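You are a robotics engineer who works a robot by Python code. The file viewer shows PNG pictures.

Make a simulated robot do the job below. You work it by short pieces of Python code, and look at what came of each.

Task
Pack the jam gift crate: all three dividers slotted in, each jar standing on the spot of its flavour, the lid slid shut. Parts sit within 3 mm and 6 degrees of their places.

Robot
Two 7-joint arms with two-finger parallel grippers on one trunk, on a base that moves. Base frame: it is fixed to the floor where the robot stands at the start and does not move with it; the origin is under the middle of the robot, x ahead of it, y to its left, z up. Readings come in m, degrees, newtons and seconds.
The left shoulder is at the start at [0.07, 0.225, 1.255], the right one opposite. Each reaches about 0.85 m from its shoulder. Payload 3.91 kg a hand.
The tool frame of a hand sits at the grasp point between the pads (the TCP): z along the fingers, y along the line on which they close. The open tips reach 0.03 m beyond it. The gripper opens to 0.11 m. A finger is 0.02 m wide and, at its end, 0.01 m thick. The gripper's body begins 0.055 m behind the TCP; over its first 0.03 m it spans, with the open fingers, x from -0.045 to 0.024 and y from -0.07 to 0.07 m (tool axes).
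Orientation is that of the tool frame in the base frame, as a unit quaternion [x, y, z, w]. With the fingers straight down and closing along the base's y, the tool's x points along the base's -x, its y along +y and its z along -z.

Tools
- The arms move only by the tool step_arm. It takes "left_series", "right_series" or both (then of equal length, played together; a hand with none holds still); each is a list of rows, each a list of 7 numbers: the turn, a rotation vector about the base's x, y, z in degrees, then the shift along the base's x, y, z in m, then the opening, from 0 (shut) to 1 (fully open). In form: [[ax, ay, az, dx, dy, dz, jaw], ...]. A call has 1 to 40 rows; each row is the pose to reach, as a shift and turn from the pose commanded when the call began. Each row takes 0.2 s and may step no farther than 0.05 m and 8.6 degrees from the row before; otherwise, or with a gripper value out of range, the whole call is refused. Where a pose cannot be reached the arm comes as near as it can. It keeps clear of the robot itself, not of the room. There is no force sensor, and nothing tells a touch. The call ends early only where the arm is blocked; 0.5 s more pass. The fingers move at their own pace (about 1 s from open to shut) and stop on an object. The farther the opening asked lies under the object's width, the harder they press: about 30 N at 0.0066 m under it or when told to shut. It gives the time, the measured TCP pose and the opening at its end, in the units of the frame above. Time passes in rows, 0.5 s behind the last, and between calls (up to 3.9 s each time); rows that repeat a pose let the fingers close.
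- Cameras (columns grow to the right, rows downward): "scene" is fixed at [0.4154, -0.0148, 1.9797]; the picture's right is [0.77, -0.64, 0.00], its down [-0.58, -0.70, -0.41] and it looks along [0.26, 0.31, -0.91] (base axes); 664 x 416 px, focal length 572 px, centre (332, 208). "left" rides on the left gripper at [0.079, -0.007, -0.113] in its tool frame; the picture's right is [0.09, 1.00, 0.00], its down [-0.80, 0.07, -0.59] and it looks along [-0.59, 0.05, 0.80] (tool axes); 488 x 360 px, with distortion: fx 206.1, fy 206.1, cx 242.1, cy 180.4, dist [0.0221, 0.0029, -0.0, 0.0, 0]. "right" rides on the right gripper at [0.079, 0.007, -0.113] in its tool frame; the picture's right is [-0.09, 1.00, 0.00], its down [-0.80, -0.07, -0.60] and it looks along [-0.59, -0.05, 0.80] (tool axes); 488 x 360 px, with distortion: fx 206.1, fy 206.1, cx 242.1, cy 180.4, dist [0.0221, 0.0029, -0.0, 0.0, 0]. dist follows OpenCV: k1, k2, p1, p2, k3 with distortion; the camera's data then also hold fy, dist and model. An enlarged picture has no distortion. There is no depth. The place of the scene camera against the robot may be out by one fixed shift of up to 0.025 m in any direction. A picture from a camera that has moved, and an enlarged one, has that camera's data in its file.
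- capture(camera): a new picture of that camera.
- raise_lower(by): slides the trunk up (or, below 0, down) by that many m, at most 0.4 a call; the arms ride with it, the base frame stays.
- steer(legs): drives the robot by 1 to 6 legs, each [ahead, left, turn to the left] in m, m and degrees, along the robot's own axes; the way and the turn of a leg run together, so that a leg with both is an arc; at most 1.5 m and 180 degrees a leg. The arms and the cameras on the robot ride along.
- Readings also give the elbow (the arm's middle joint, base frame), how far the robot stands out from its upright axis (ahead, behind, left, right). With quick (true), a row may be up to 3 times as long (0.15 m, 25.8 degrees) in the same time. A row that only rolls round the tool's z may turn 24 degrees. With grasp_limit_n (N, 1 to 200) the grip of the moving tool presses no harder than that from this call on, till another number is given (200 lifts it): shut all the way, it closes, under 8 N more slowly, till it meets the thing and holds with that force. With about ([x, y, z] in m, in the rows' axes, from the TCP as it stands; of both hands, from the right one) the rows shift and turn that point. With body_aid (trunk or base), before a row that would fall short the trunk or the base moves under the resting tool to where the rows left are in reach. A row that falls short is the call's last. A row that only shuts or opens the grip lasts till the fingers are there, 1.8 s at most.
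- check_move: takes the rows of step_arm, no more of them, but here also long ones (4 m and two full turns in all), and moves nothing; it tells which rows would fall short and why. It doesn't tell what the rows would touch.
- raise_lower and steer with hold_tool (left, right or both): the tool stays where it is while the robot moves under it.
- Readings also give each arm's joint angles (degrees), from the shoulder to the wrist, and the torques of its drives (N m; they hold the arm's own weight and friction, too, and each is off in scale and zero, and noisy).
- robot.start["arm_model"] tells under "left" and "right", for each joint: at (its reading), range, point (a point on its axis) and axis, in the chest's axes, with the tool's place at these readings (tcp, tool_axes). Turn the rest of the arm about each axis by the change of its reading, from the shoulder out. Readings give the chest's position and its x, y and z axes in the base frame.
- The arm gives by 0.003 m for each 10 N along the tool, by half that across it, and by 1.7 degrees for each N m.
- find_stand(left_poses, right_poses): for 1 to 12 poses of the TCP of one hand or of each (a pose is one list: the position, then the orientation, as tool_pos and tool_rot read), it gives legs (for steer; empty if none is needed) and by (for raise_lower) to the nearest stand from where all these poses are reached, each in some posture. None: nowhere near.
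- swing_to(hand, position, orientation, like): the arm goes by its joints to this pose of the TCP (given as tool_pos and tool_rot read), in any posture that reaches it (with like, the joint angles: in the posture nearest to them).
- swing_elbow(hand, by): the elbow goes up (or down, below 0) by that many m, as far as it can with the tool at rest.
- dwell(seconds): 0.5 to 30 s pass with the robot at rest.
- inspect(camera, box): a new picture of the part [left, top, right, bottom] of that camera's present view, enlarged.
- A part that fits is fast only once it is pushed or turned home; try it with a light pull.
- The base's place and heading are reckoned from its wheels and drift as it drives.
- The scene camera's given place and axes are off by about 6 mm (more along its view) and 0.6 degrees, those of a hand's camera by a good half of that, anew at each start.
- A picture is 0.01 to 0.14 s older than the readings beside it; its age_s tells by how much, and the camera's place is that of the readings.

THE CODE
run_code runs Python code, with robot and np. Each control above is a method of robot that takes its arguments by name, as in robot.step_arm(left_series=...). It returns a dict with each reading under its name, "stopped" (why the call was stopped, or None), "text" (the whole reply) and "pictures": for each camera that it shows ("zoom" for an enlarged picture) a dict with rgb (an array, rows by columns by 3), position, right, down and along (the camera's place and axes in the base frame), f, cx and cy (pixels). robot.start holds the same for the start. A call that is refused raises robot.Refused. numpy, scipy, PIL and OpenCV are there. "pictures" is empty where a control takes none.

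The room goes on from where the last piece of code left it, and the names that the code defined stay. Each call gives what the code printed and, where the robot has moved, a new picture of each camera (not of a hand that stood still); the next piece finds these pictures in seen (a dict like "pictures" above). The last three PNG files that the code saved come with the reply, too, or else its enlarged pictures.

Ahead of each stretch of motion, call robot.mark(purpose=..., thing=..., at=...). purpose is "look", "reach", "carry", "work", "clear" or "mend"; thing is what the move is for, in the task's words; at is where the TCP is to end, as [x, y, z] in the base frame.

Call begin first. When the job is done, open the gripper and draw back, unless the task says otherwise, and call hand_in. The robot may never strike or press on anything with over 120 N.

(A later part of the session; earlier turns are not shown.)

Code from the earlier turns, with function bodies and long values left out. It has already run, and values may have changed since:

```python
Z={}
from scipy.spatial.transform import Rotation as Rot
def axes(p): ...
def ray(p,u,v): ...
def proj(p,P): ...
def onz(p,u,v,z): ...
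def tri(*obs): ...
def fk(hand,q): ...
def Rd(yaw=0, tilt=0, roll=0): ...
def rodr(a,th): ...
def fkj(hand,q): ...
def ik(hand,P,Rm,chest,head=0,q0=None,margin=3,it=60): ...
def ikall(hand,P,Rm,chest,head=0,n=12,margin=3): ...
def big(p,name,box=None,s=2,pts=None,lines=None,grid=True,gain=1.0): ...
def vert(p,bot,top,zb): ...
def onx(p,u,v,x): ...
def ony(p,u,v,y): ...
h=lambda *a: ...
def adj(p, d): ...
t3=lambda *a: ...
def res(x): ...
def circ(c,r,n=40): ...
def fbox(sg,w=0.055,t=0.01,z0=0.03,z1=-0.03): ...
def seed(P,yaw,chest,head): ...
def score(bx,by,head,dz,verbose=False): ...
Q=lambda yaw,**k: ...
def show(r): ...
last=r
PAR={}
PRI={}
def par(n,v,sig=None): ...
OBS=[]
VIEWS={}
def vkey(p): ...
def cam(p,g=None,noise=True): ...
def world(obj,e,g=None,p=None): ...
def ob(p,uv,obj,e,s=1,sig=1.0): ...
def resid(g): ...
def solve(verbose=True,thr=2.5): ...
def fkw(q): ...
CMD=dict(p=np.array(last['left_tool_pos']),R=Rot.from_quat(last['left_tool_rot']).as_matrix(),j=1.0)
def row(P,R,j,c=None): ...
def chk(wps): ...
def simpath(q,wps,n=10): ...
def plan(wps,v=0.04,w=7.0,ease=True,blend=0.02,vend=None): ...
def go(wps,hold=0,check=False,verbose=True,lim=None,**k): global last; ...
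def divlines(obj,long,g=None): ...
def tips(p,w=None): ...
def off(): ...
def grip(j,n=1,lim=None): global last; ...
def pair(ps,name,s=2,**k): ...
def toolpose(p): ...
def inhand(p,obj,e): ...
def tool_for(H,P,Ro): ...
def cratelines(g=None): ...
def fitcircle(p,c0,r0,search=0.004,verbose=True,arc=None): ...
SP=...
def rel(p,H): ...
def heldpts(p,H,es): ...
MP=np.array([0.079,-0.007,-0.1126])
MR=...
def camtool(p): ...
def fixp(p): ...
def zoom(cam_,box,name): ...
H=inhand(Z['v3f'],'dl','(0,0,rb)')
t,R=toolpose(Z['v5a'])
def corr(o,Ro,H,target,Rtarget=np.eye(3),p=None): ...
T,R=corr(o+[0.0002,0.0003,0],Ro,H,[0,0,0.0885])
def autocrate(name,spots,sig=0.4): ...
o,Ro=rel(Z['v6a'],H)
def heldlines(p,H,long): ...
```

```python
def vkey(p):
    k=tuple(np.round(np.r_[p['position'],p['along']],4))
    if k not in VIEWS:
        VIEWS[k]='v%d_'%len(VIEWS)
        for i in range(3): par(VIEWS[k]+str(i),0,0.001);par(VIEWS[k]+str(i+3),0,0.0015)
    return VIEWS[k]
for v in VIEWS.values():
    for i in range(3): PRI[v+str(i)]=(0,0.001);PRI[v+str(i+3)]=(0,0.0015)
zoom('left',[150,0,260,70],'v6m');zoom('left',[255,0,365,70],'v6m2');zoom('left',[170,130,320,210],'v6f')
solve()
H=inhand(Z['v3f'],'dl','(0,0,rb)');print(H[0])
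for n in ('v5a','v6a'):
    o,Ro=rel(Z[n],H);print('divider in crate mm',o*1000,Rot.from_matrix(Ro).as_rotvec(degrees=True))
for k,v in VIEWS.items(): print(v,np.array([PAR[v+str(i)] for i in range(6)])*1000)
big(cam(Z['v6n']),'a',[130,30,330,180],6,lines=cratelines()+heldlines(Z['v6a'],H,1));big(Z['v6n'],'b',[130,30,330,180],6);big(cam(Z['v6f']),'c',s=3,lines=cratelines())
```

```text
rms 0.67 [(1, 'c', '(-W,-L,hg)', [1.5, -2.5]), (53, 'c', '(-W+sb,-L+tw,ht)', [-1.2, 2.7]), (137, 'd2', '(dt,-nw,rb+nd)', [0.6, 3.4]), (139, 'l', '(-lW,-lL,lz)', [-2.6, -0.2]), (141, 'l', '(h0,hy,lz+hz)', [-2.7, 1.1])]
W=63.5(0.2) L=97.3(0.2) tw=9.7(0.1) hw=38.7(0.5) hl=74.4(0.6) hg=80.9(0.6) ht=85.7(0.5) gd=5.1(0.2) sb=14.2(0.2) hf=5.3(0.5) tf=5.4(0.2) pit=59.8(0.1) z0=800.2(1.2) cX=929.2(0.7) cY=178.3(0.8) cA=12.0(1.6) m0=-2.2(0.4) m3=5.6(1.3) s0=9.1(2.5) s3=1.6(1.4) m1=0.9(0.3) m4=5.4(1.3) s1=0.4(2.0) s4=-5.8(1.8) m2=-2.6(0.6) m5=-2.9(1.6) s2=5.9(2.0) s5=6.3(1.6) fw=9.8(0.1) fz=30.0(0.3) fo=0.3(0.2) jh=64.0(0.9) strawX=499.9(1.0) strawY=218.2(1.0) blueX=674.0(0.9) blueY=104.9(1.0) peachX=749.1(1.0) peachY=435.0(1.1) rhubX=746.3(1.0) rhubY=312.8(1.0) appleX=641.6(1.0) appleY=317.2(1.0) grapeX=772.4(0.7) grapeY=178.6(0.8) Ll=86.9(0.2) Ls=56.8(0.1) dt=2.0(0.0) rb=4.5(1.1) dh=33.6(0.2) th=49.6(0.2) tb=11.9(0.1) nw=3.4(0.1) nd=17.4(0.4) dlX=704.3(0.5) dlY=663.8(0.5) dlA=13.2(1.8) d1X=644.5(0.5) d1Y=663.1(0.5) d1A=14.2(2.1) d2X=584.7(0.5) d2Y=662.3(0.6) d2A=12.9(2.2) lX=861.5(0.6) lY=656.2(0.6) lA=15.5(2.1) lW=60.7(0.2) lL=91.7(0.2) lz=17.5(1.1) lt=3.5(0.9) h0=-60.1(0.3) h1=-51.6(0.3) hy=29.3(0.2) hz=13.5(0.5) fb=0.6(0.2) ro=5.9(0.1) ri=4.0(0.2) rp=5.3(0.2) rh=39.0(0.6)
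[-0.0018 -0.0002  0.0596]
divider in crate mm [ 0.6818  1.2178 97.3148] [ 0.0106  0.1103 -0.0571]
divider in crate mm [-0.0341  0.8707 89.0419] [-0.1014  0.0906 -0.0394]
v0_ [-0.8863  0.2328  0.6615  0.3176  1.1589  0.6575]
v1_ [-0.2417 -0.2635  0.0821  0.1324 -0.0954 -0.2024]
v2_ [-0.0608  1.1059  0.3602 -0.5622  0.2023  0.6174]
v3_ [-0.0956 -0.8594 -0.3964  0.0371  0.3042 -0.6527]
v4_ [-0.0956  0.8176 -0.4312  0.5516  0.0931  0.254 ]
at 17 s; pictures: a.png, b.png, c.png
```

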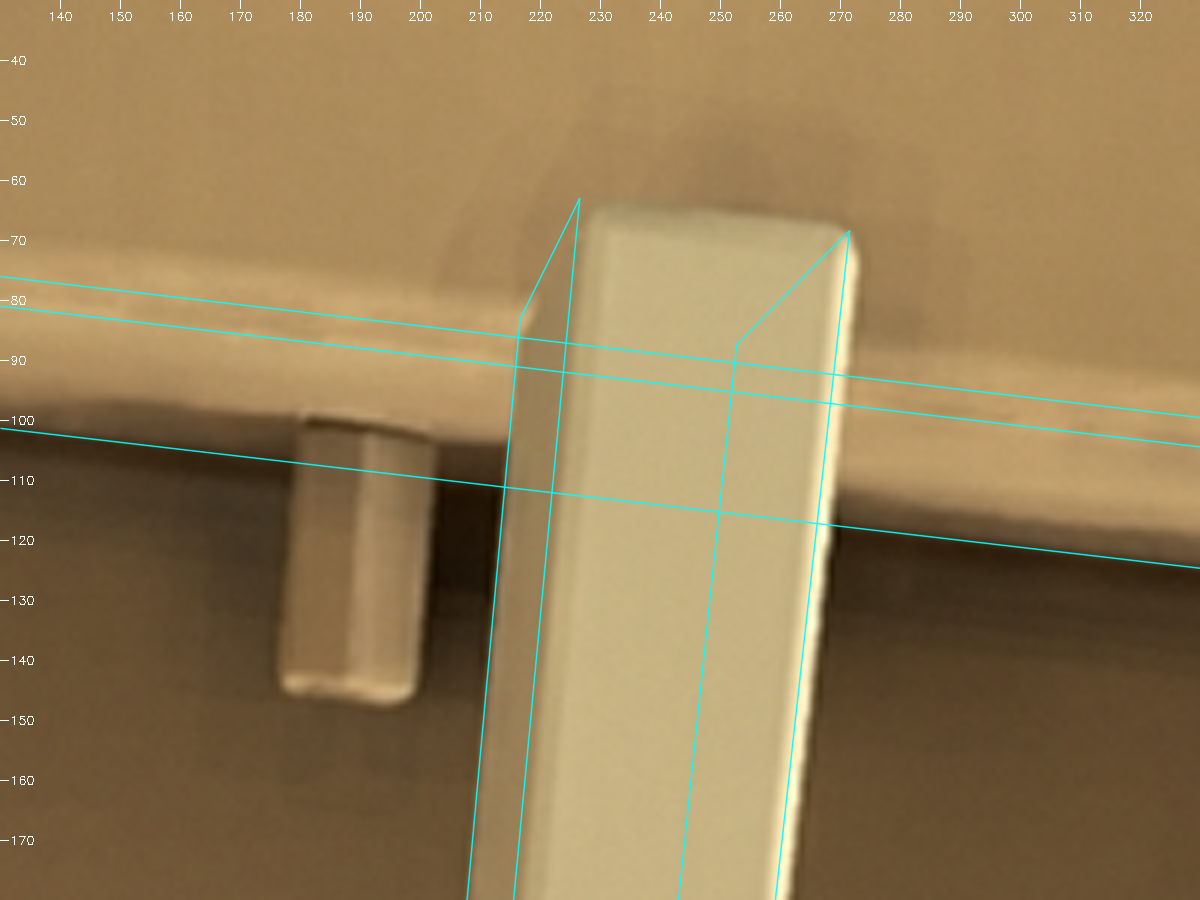

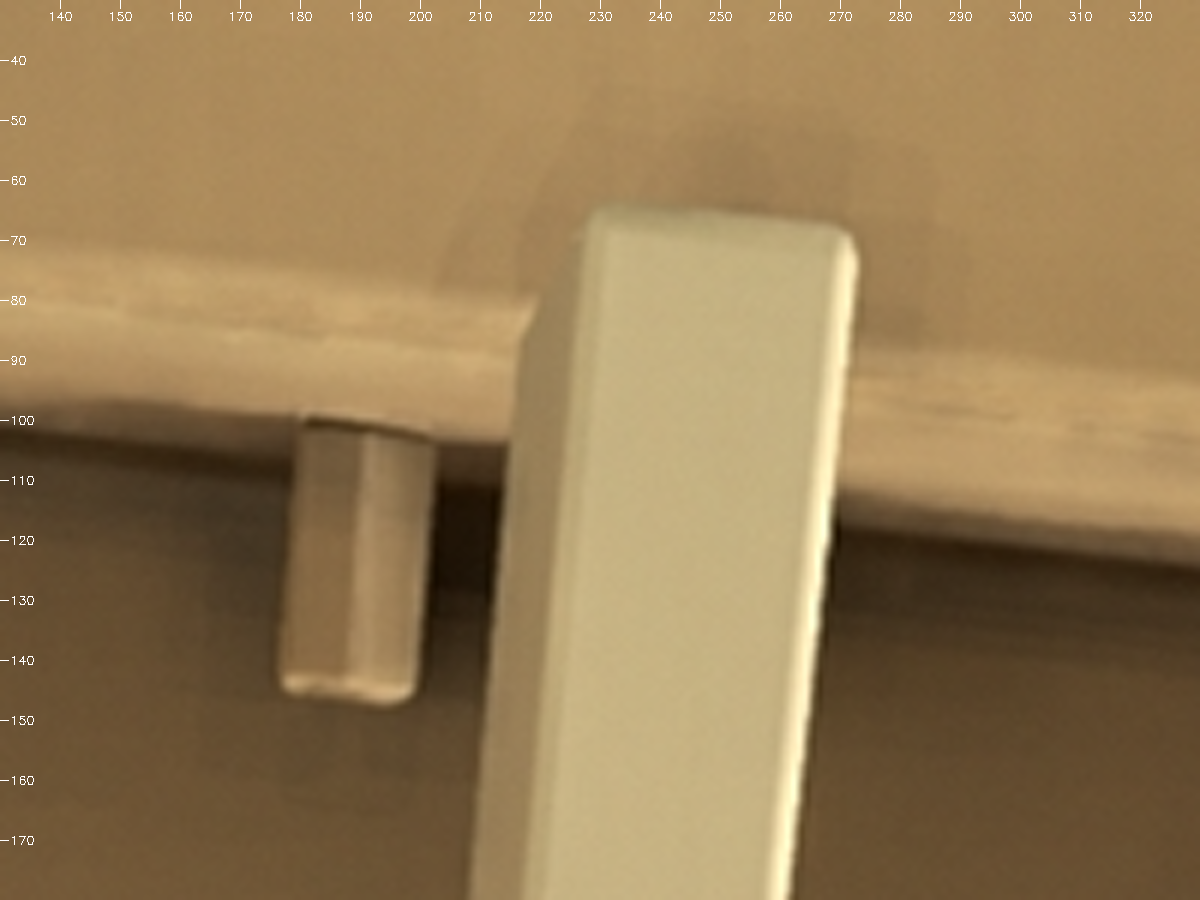

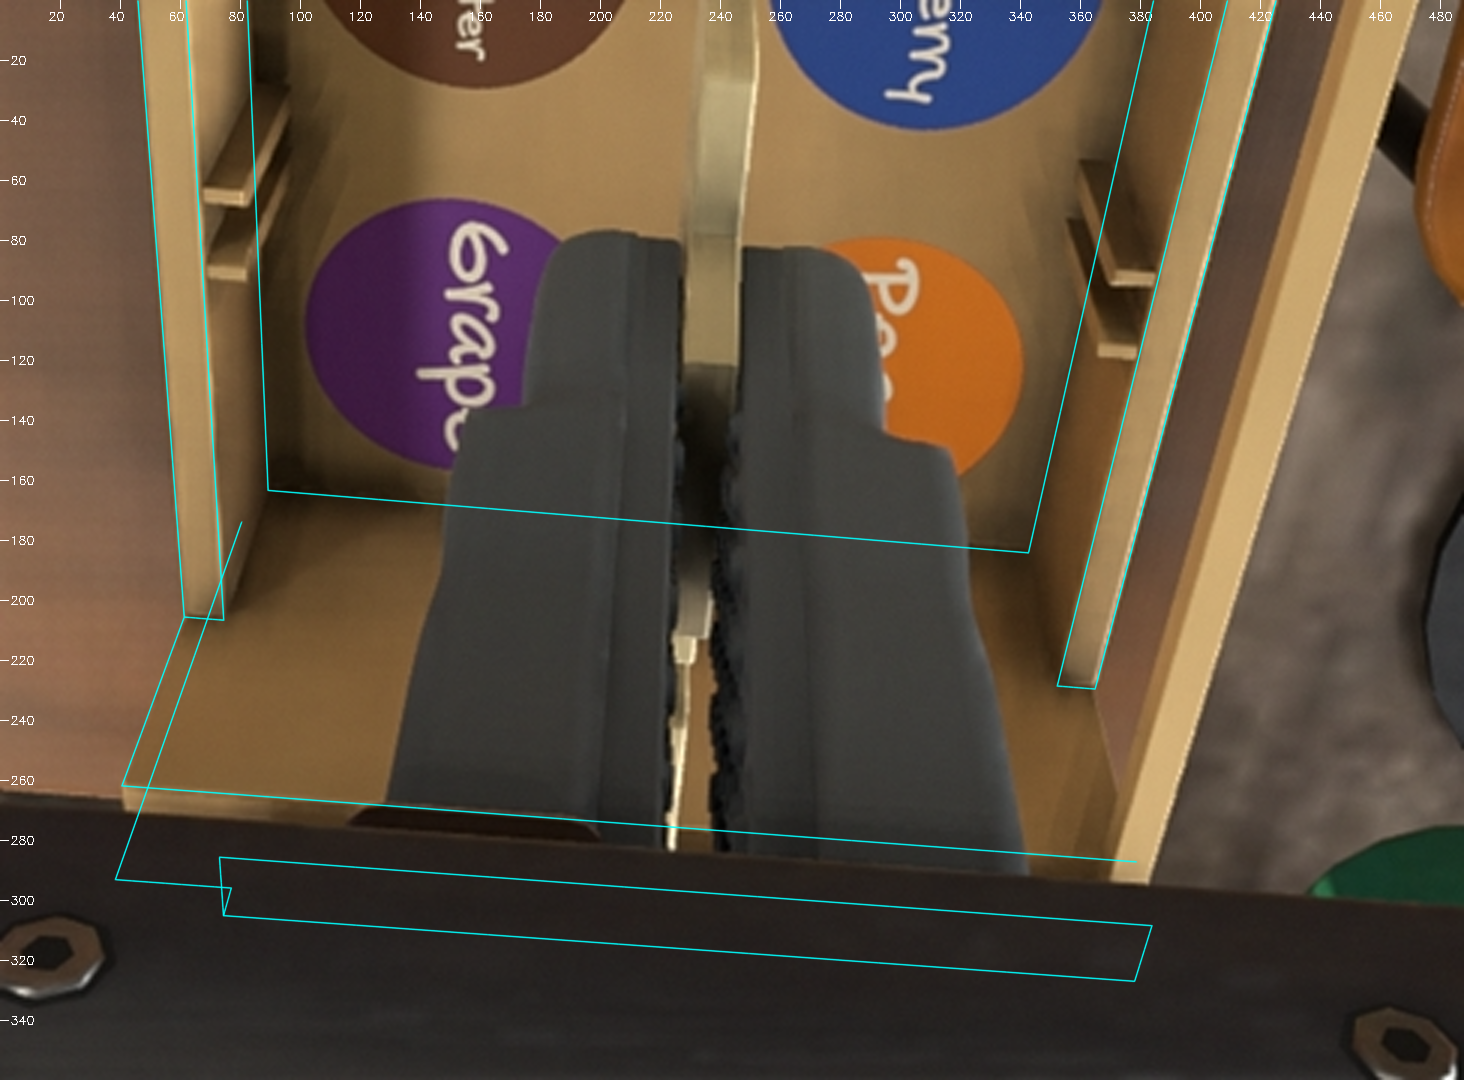

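```python
p0=CMD['p'].copy();R=CMD['R']
r=go([(p0+[0,-0.001,-0.0015],R,0),(p0+[0,-0.001,-0.008],R,0)],v=0.003,blend=0,ease=False)
zoom('left',[130,0,370,205],'v7a');zoom('left',[215,0,295,55],'v7n');zoom('scene',[470,215,520,260],'s7b');zoom('scene',[415,160,470,205],'s7c')
autocrate('v7a',('rhub','apple','straw','blue'));solve(False)
o,Ro=rel(Z['v7a'],H);print('divider in crate mm',o*1000,Rot.from_matrix(Ro).as_rotvec(degrees=True))
big(cam(Z['v7n']),'a',[130,30,330,180],4,lines=cratelines()+heldlines(Z['v7a'],H,1));pair([cam(Z['s7c']),cam(Z['s7b'])],'c',s=2,box=[130,0,560,416],lines=heldlines(Z['v7a'],H,1))
```

```text
t 17.8 n 3 pos [0.9301, 0.1818, 0.9403] err mm [ 0.9  3.2 -0.2] rot err [-0.11  0.18  0.02] grip 0.0028 
 q [64.5, 58.0, -73.3, 61.9, -78.7, -8.8, 56.6] tau [15.09, 5.71, 6.57, 1.72, -0.03, -0.02, -0.16] chest [0.2578, 0.3319, 1.3319]
circle [0.9001 0.2369 0.8055] r 21.76 inl 90 / 90
circle [0.9007 0.177  0.8055] r 21.9 inl 90 / 90
circle [0.96   0.2376 0.8055] r 21.84 inl 80 / 89
circle [0.9606 0.1776 0.8055] r 21.83 inl 88 / 90
divider in crate mm [-0.7354  0.6316 80.1899] [-0.081   0.0487 -0.0236]
at 18 s; pictures: scene, left, a.png, c.png
```

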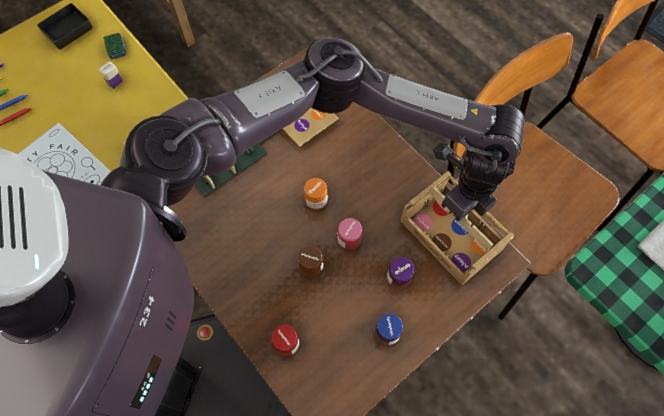

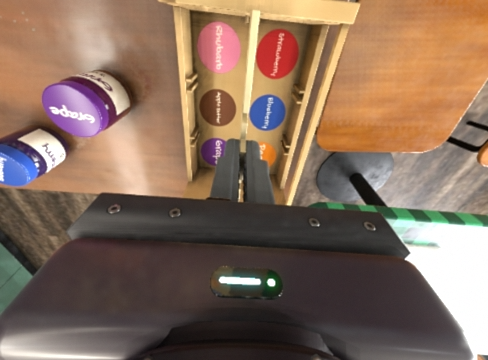

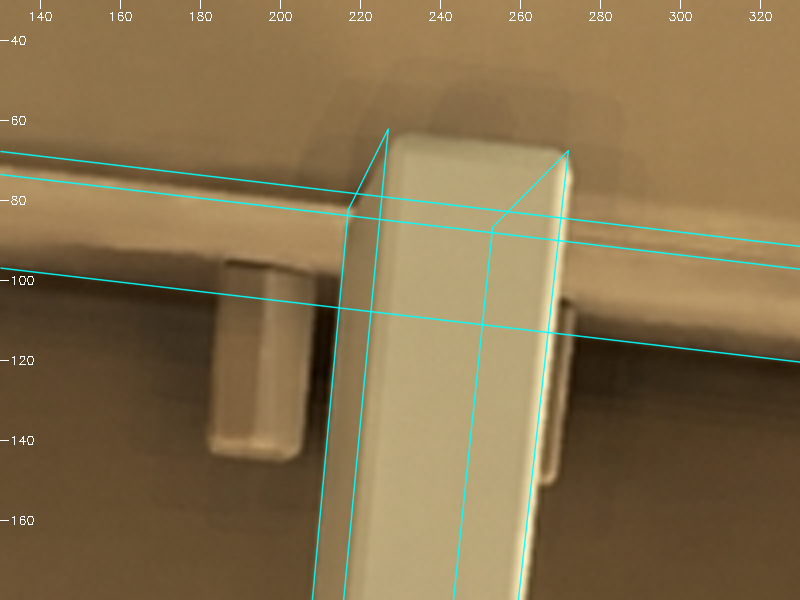

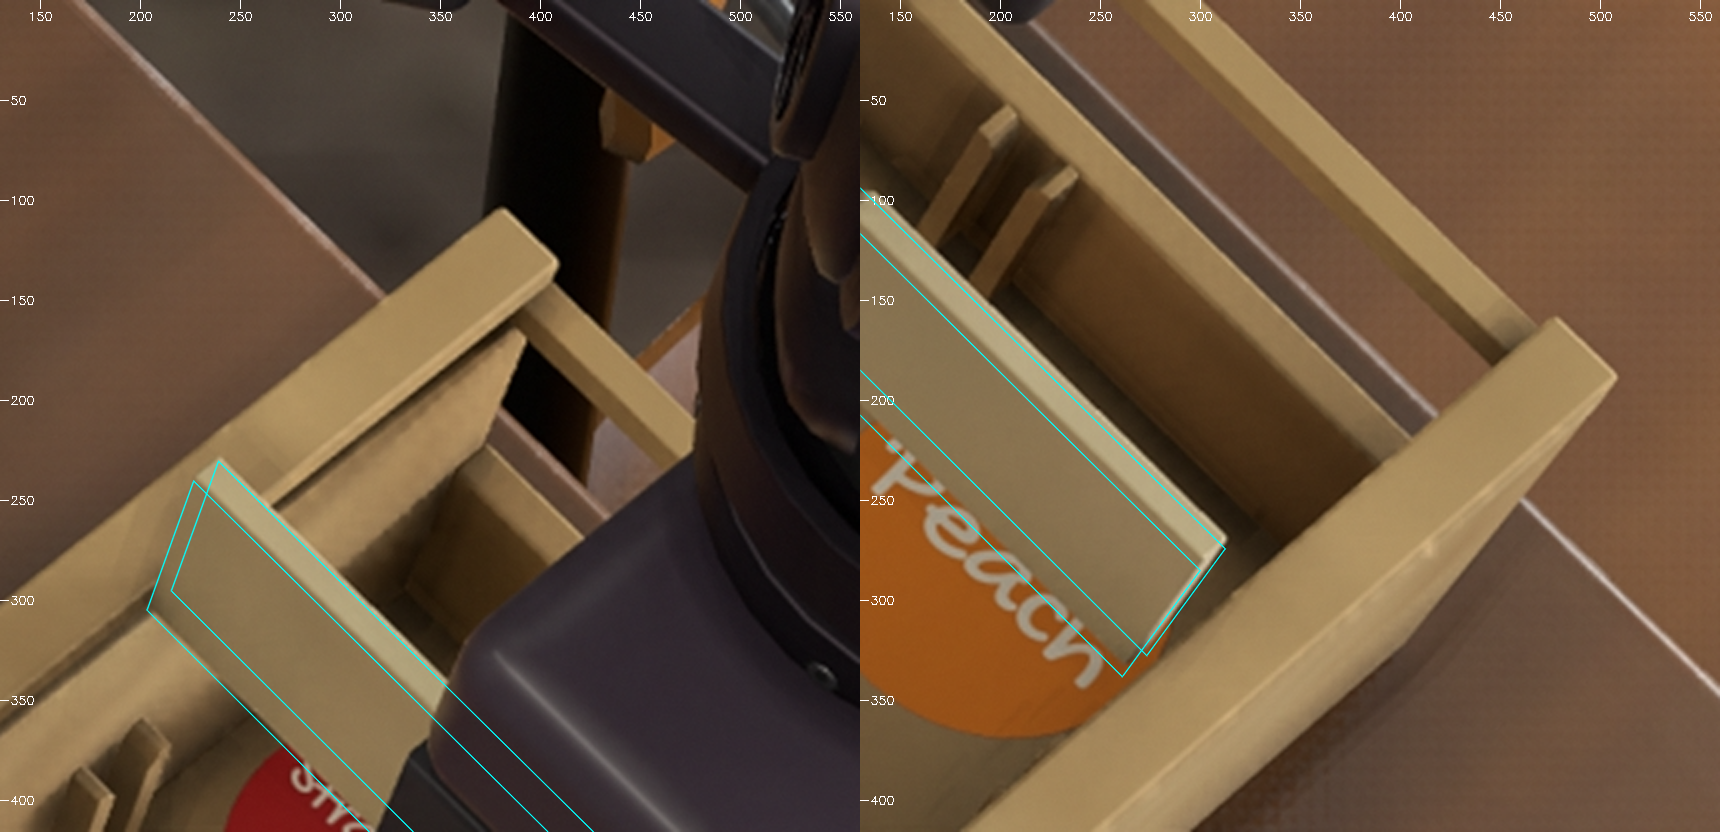

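```python
p0=CMD['p'].copy();R=CMD['R']
r=go([(p0+[0.0004,-0.0007,-0.002],R,0),(p0+[0.0005,-0.0007,-0.037],R,0)],v=0.008,blend=0)
zoom('left',[130,0,370,205],'v8a');zoom('left',[215,0,295,55],'v8n');zoom('scene',[400,165,520,285],'s8')
autocrate('v8a',('rhub','apple','straw','blue'));solve(False)
o,Ro=rel(Z['v8a'],H);print('divider in crate mm',o*1000,Rot.from_matrix(Ro).as_rotvec(degrees=True))
big(cam(Z['v8n']),'a',[130,30,330,180],4,lines=cratelines()+heldlines(Z['v8a'],H,1));big(cam(Z['s8']),'c',s=3,box=[110,0,560,416],lines=heldlines(Z['v8a'],H,1)+cratelines()[:2])
```

```text
t 19.6 n 7 pos [0.9302, 0.1809, 0.9049] err mm [0.5 3.  1.4] rot err [-0.11  0.18  0.02] grip 0.0028 
 q [61.4, 55.3, -74.3, 57.6, -74.0, -8.6, 54.3] tau [15.39, 5.39, 6.01, 1.23, 0.04, 0.01, -0.16] chest [0.2579, 0.3319, 1.3319]
circle [0.8986 0.2379 0.8054] r 21.75 inl 90 / 90
circle [0.8992 0.1781 0.8054] r 21.87 inl 90 / 90
circle [0.9583 0.2386 0.8054] r 21.77 inl 90 / 90
circle [0.959  0.1788 0.8054] r 21.78 inl 90 / 90
divider in crate mm [-0.6538  0.3304 43.4363] [-0.0721  0.0987 -0.0338]
at 20 s; pictures: scene, left, a.png, c.png
```

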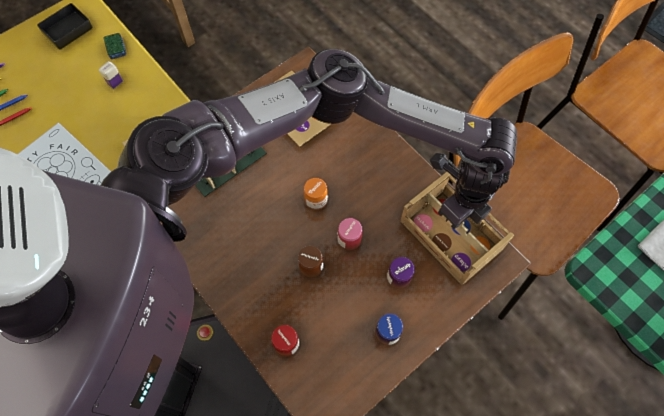

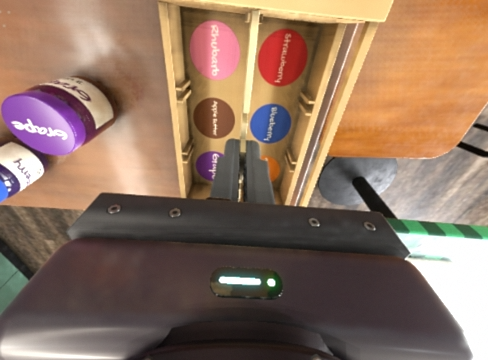

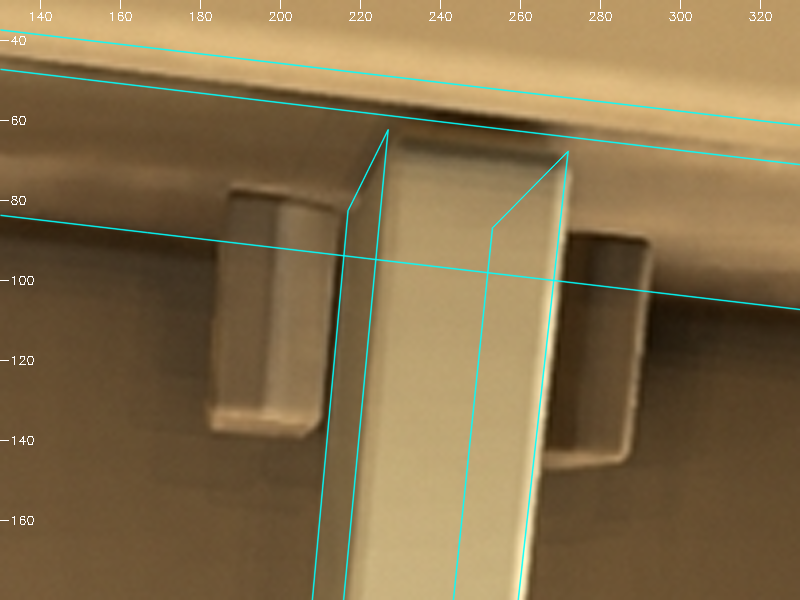

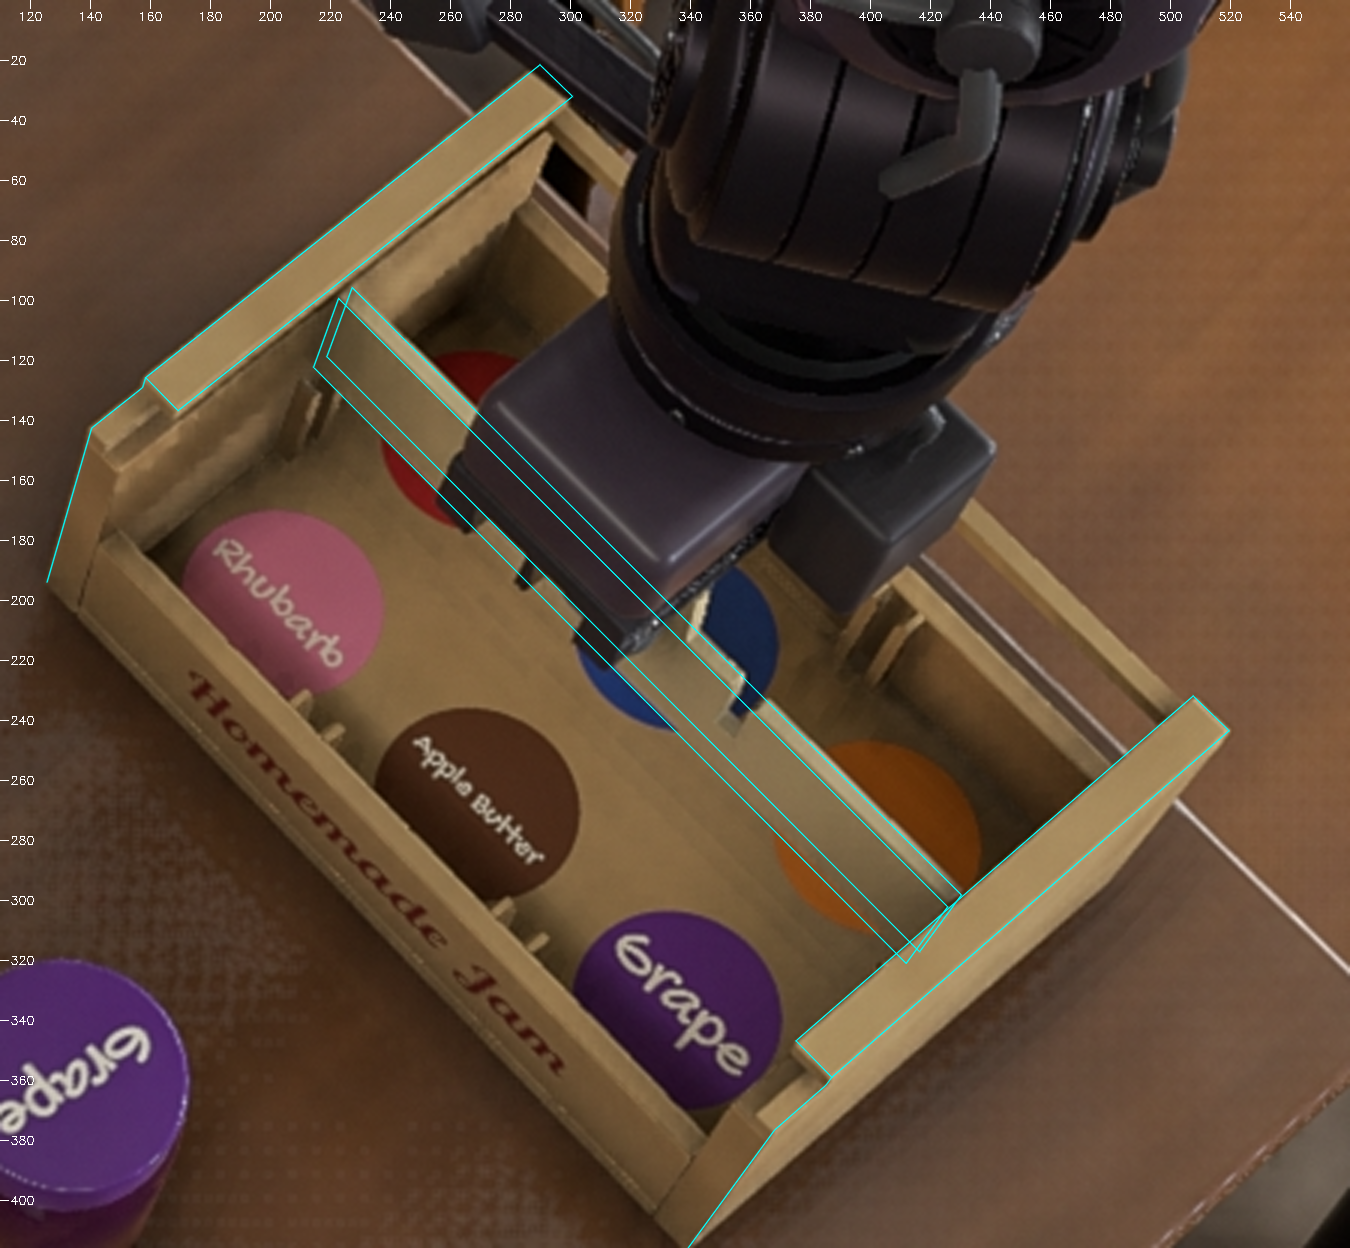

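```python
p0=CMD['p'].copy();R=CMD['R']
r=go([(p0+[0.0007,-0.0002,-0.002],R,0),(p0+[0.0007,-0.0002,-0.0388],R,0)],v=0.007,blend=0)
zoom('left',[110,0,390,205],'v9a');zoom('left',[215,0,295,55],'v9n');zoom('scene',[400,165,520,285],'s9')
autocrate('v9a',('rhub','apple','straw','blue'));solve(False)
o,Ro=rel(Z['v9a'],H);print('divider in crate mm',o*1000,Rot.from_matrix(Ro).as_rotvec(degrees=True),PAR['hf'])
big(cam(Z['v9n']),'a',[130,0,330,180],4,lines=cratelines()+heldlines(Z['v9a'],H,1),gain=1.3);big(cam(Z['s9']),'c',s=3,box=[110,0,560,416],lines=cratelines()[:2],gain=1.3)
```

```text
t 21.6 n 8 pos [0.9304, 0.18, 0.865] err mm [0.  2.3 0.3] rot err [-0.11  0.18  0.02] grip 0.0028 
 q [58.6, 51.4, -75.4, 51.0, -69.3, -7.7, 51.2] tau [15.26, 6.68, 5.58, 1.41, 0.05, -0.07, -0.09] chest [0.2579, 0.3318, 1.3319]
circle [0.8992 0.2372 0.8054] r 21.82 inl 90 / 90
circle [0.9    0.1773 0.8054] r 21.93 inl 81 / 86
circle [0.9591 0.238  0.8054] r 21.83 inl 90 / 90
circle [0.9598 0.1781 0.8054] r 21.87 inl 77 / 85
divider in crate mm [ 0.0741 -0.7601  4.8897] [-0.0819  0.1498 -0.0088] 0.00530100688853258
at 22 s; pictures: scene, left, a.png, c.png
```

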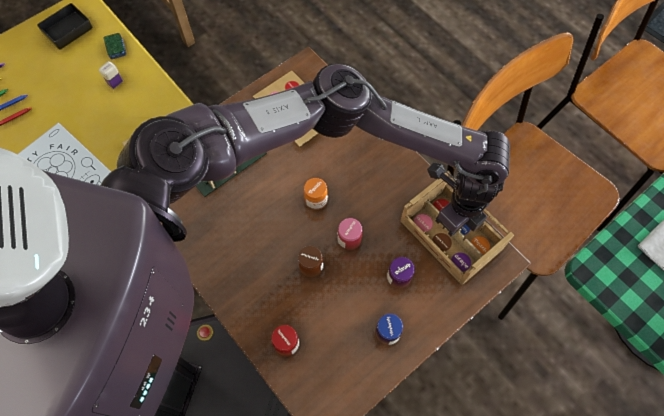

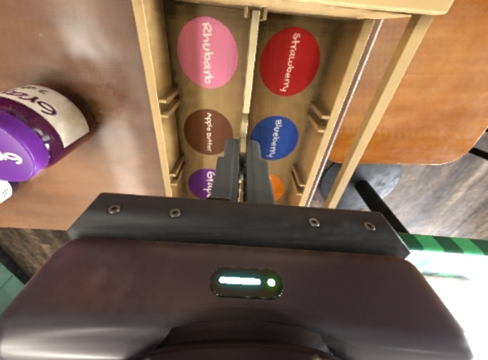

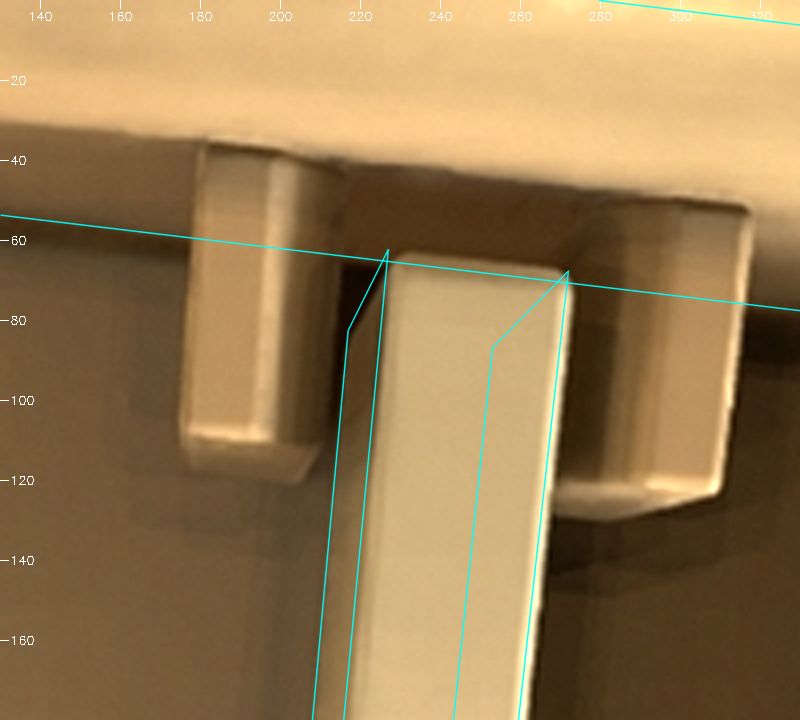

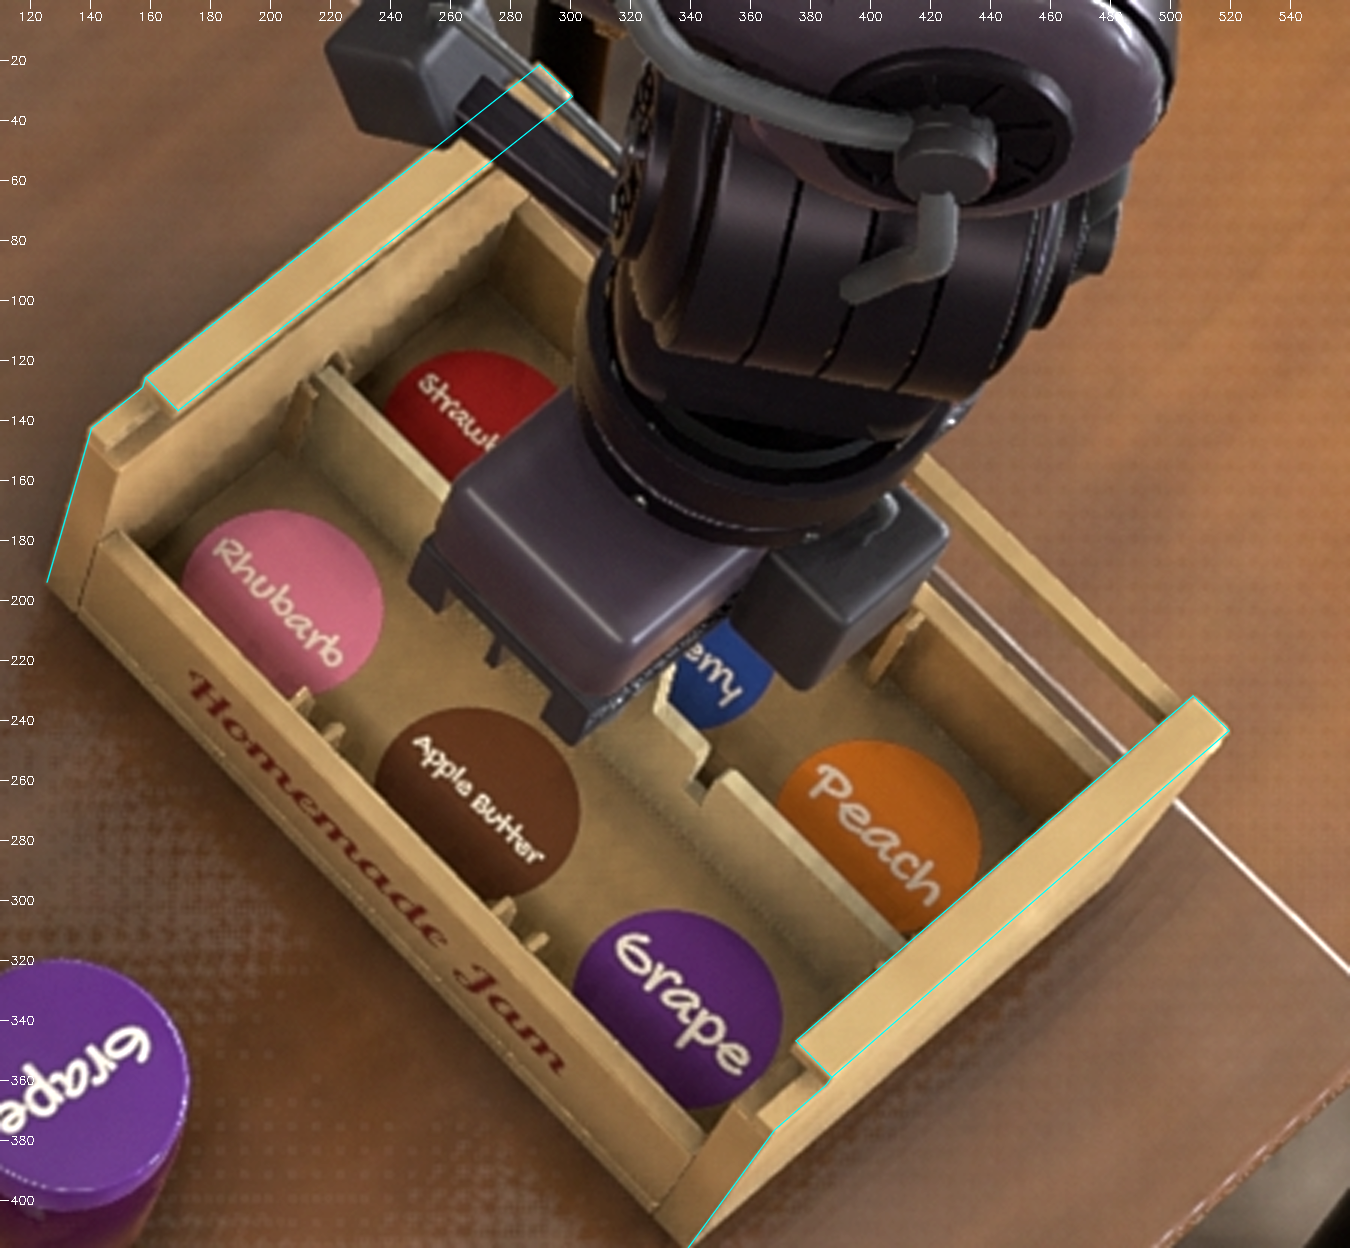

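```python
p0=CMD['p'].copy();R=CMD['R']
robot.mark(purpose='work',thing='long divider',at=(p0+[0,0.0006,-0.002]).tolist())
r=go([(p0+[0,0.0006,-0.002],R,0)],v=0.003,blend=0)
zoom('left',[110,0,390,205],'v10a');zoom('left',[215,0,295,55],'v10n')
autocrate('v10a',('rhub','apple','straw','blue'));solve(False)
o,Ro=rel(Z['v10a'],H);print('divider in crate mm',o*1000,Rot.from_matrix(Ro).as_rotvec(degrees=True),PAR['hf'])
pair([Z['v9n'],Z['v10n']],'a',s=3,box=[130,0,330,180],gain=1.3)
```

```text
t 21.9 n 1 pos [0.9302, 0.1804, 0.8647] err mm [-0.2  2.1  2. ] rot err [-0.02  0.1   0.02] grip 0.0028 
 q [58.6, 51.4, -75.4, 51.0, -69.3, -7.8, 51.2] tau [14.63, 5.62, 4.34, 0.77, -0.29, -0.06, -0.1] chest [0.2576, 0.3319, 1.3319]
circle [0.8991 0.2372 0.8054] r 21.82 inl 90 / 90
circle [0.9    0.1773 0.8054] r 21.94 inl 82 / 87
circle [0.959  0.238  0.8054] r 21.85 inl 90 / 90
circle [0.9598 0.1781 0.8054] r 21.86 inl 78 / 87
divider in crate mm [-0.0759 -0.2443  4.7022] [-0.0142  0.1198  0.0056] 0.0053050521413658186
at 22 s; pictures: scene, a.png
```

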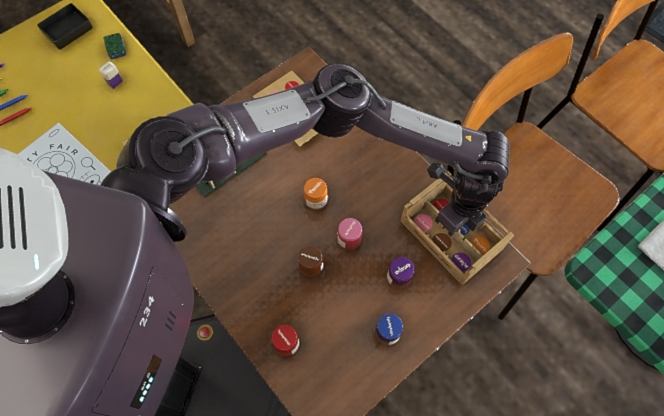

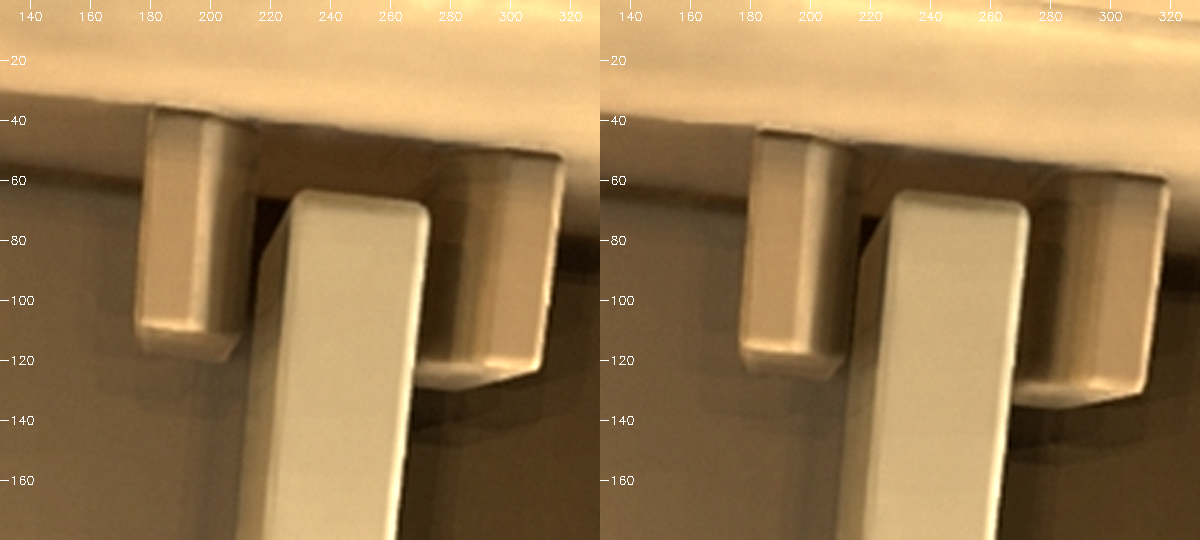

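```python
t3_,R3_=toolpose(Z['v3f']);OFFR=t3_-np.array([0.7048,0.6634,0.8647]);print('rack offset',OFFR*1000,Rot.from_matrix(R3_@Rd(-89.2037).T).as_rotvec(degrees=True))
t_,R_=toolpose(Z['v8a']);print('crate offset',(t_-Z['v8a']['cmd']['p'])*1000)
p0=CMD['p'].copy();R=CMD['R']
robot.mark(purpose='clear',thing='long divider',at=(p0+[0,0,0.075]).tolist())
r=grip(0.25)
P=world('d1','(0,0,rb+th)');T=P+[0,0,0.0165]-OFFR;Rg=Rd(-90+np.degrees(PAR['d1A']));print(T)
robot.mark(purpose='reach',thing='first short divider',at=T.tolist())
wps=[(p0+[0,0,0.05],R,0.25),(p0+[-0.02,0.03,0.085],R,0.25),(T+[0.01,-0.03,0.065],Rg,0.25),(T+[0,0,0.04],Rg,0.25),(T,Rg,0.25)]
r=go(wps,hold=1,blend=0.015)
zoom('left',[110,20,380,205],'v11a');zoom('left',[200,30,300,105],'v11n');zoom('left',[190,130,300,210],'v11f');zoom('scene',[400,165,520,285],'s11')
big(cam(Z['v11a']),'a',s=3,lines=divlines('d1',0)+divlines('d2',0));big(Z['s11'],'c',s=3,box=[110,0,560,416],gain=1.3);pair([Z['v11n'],Z['v11f']],'b',gain=1.2)
```

```text
rack offset [-0.1269  2.4586 -0.4228] [-0.2994  0.1354  0.0462]
crate offset [-0.3106  2.614  -0.342 ]
t 22.9 grip 0.0272 [0.9306, 0.1815, 0.864] None [15.74, 6.24, 5.54, 1.27, -0.07, -0.05, -0.13]
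[0.6447 0.6606 0.8711]
t 28.0 n 20 pos [0.6438, 0.6635, 0.8713] err mm [-0.9  2.9  0.2] rot err [-0.24  0.24 -0.19] grip 0.0272 
 q [49.3, 123.1, -139.8, 111.7, -4.2, -0.6, 30.9] tau [-4.99, 8.31, 0.0, -0.05, 0.05, -0.15, -0.1] chest [0.2564, 0.3357, 1.3337]
at 28 s; pictures: scene, left, a.png, c.png, b.png
```

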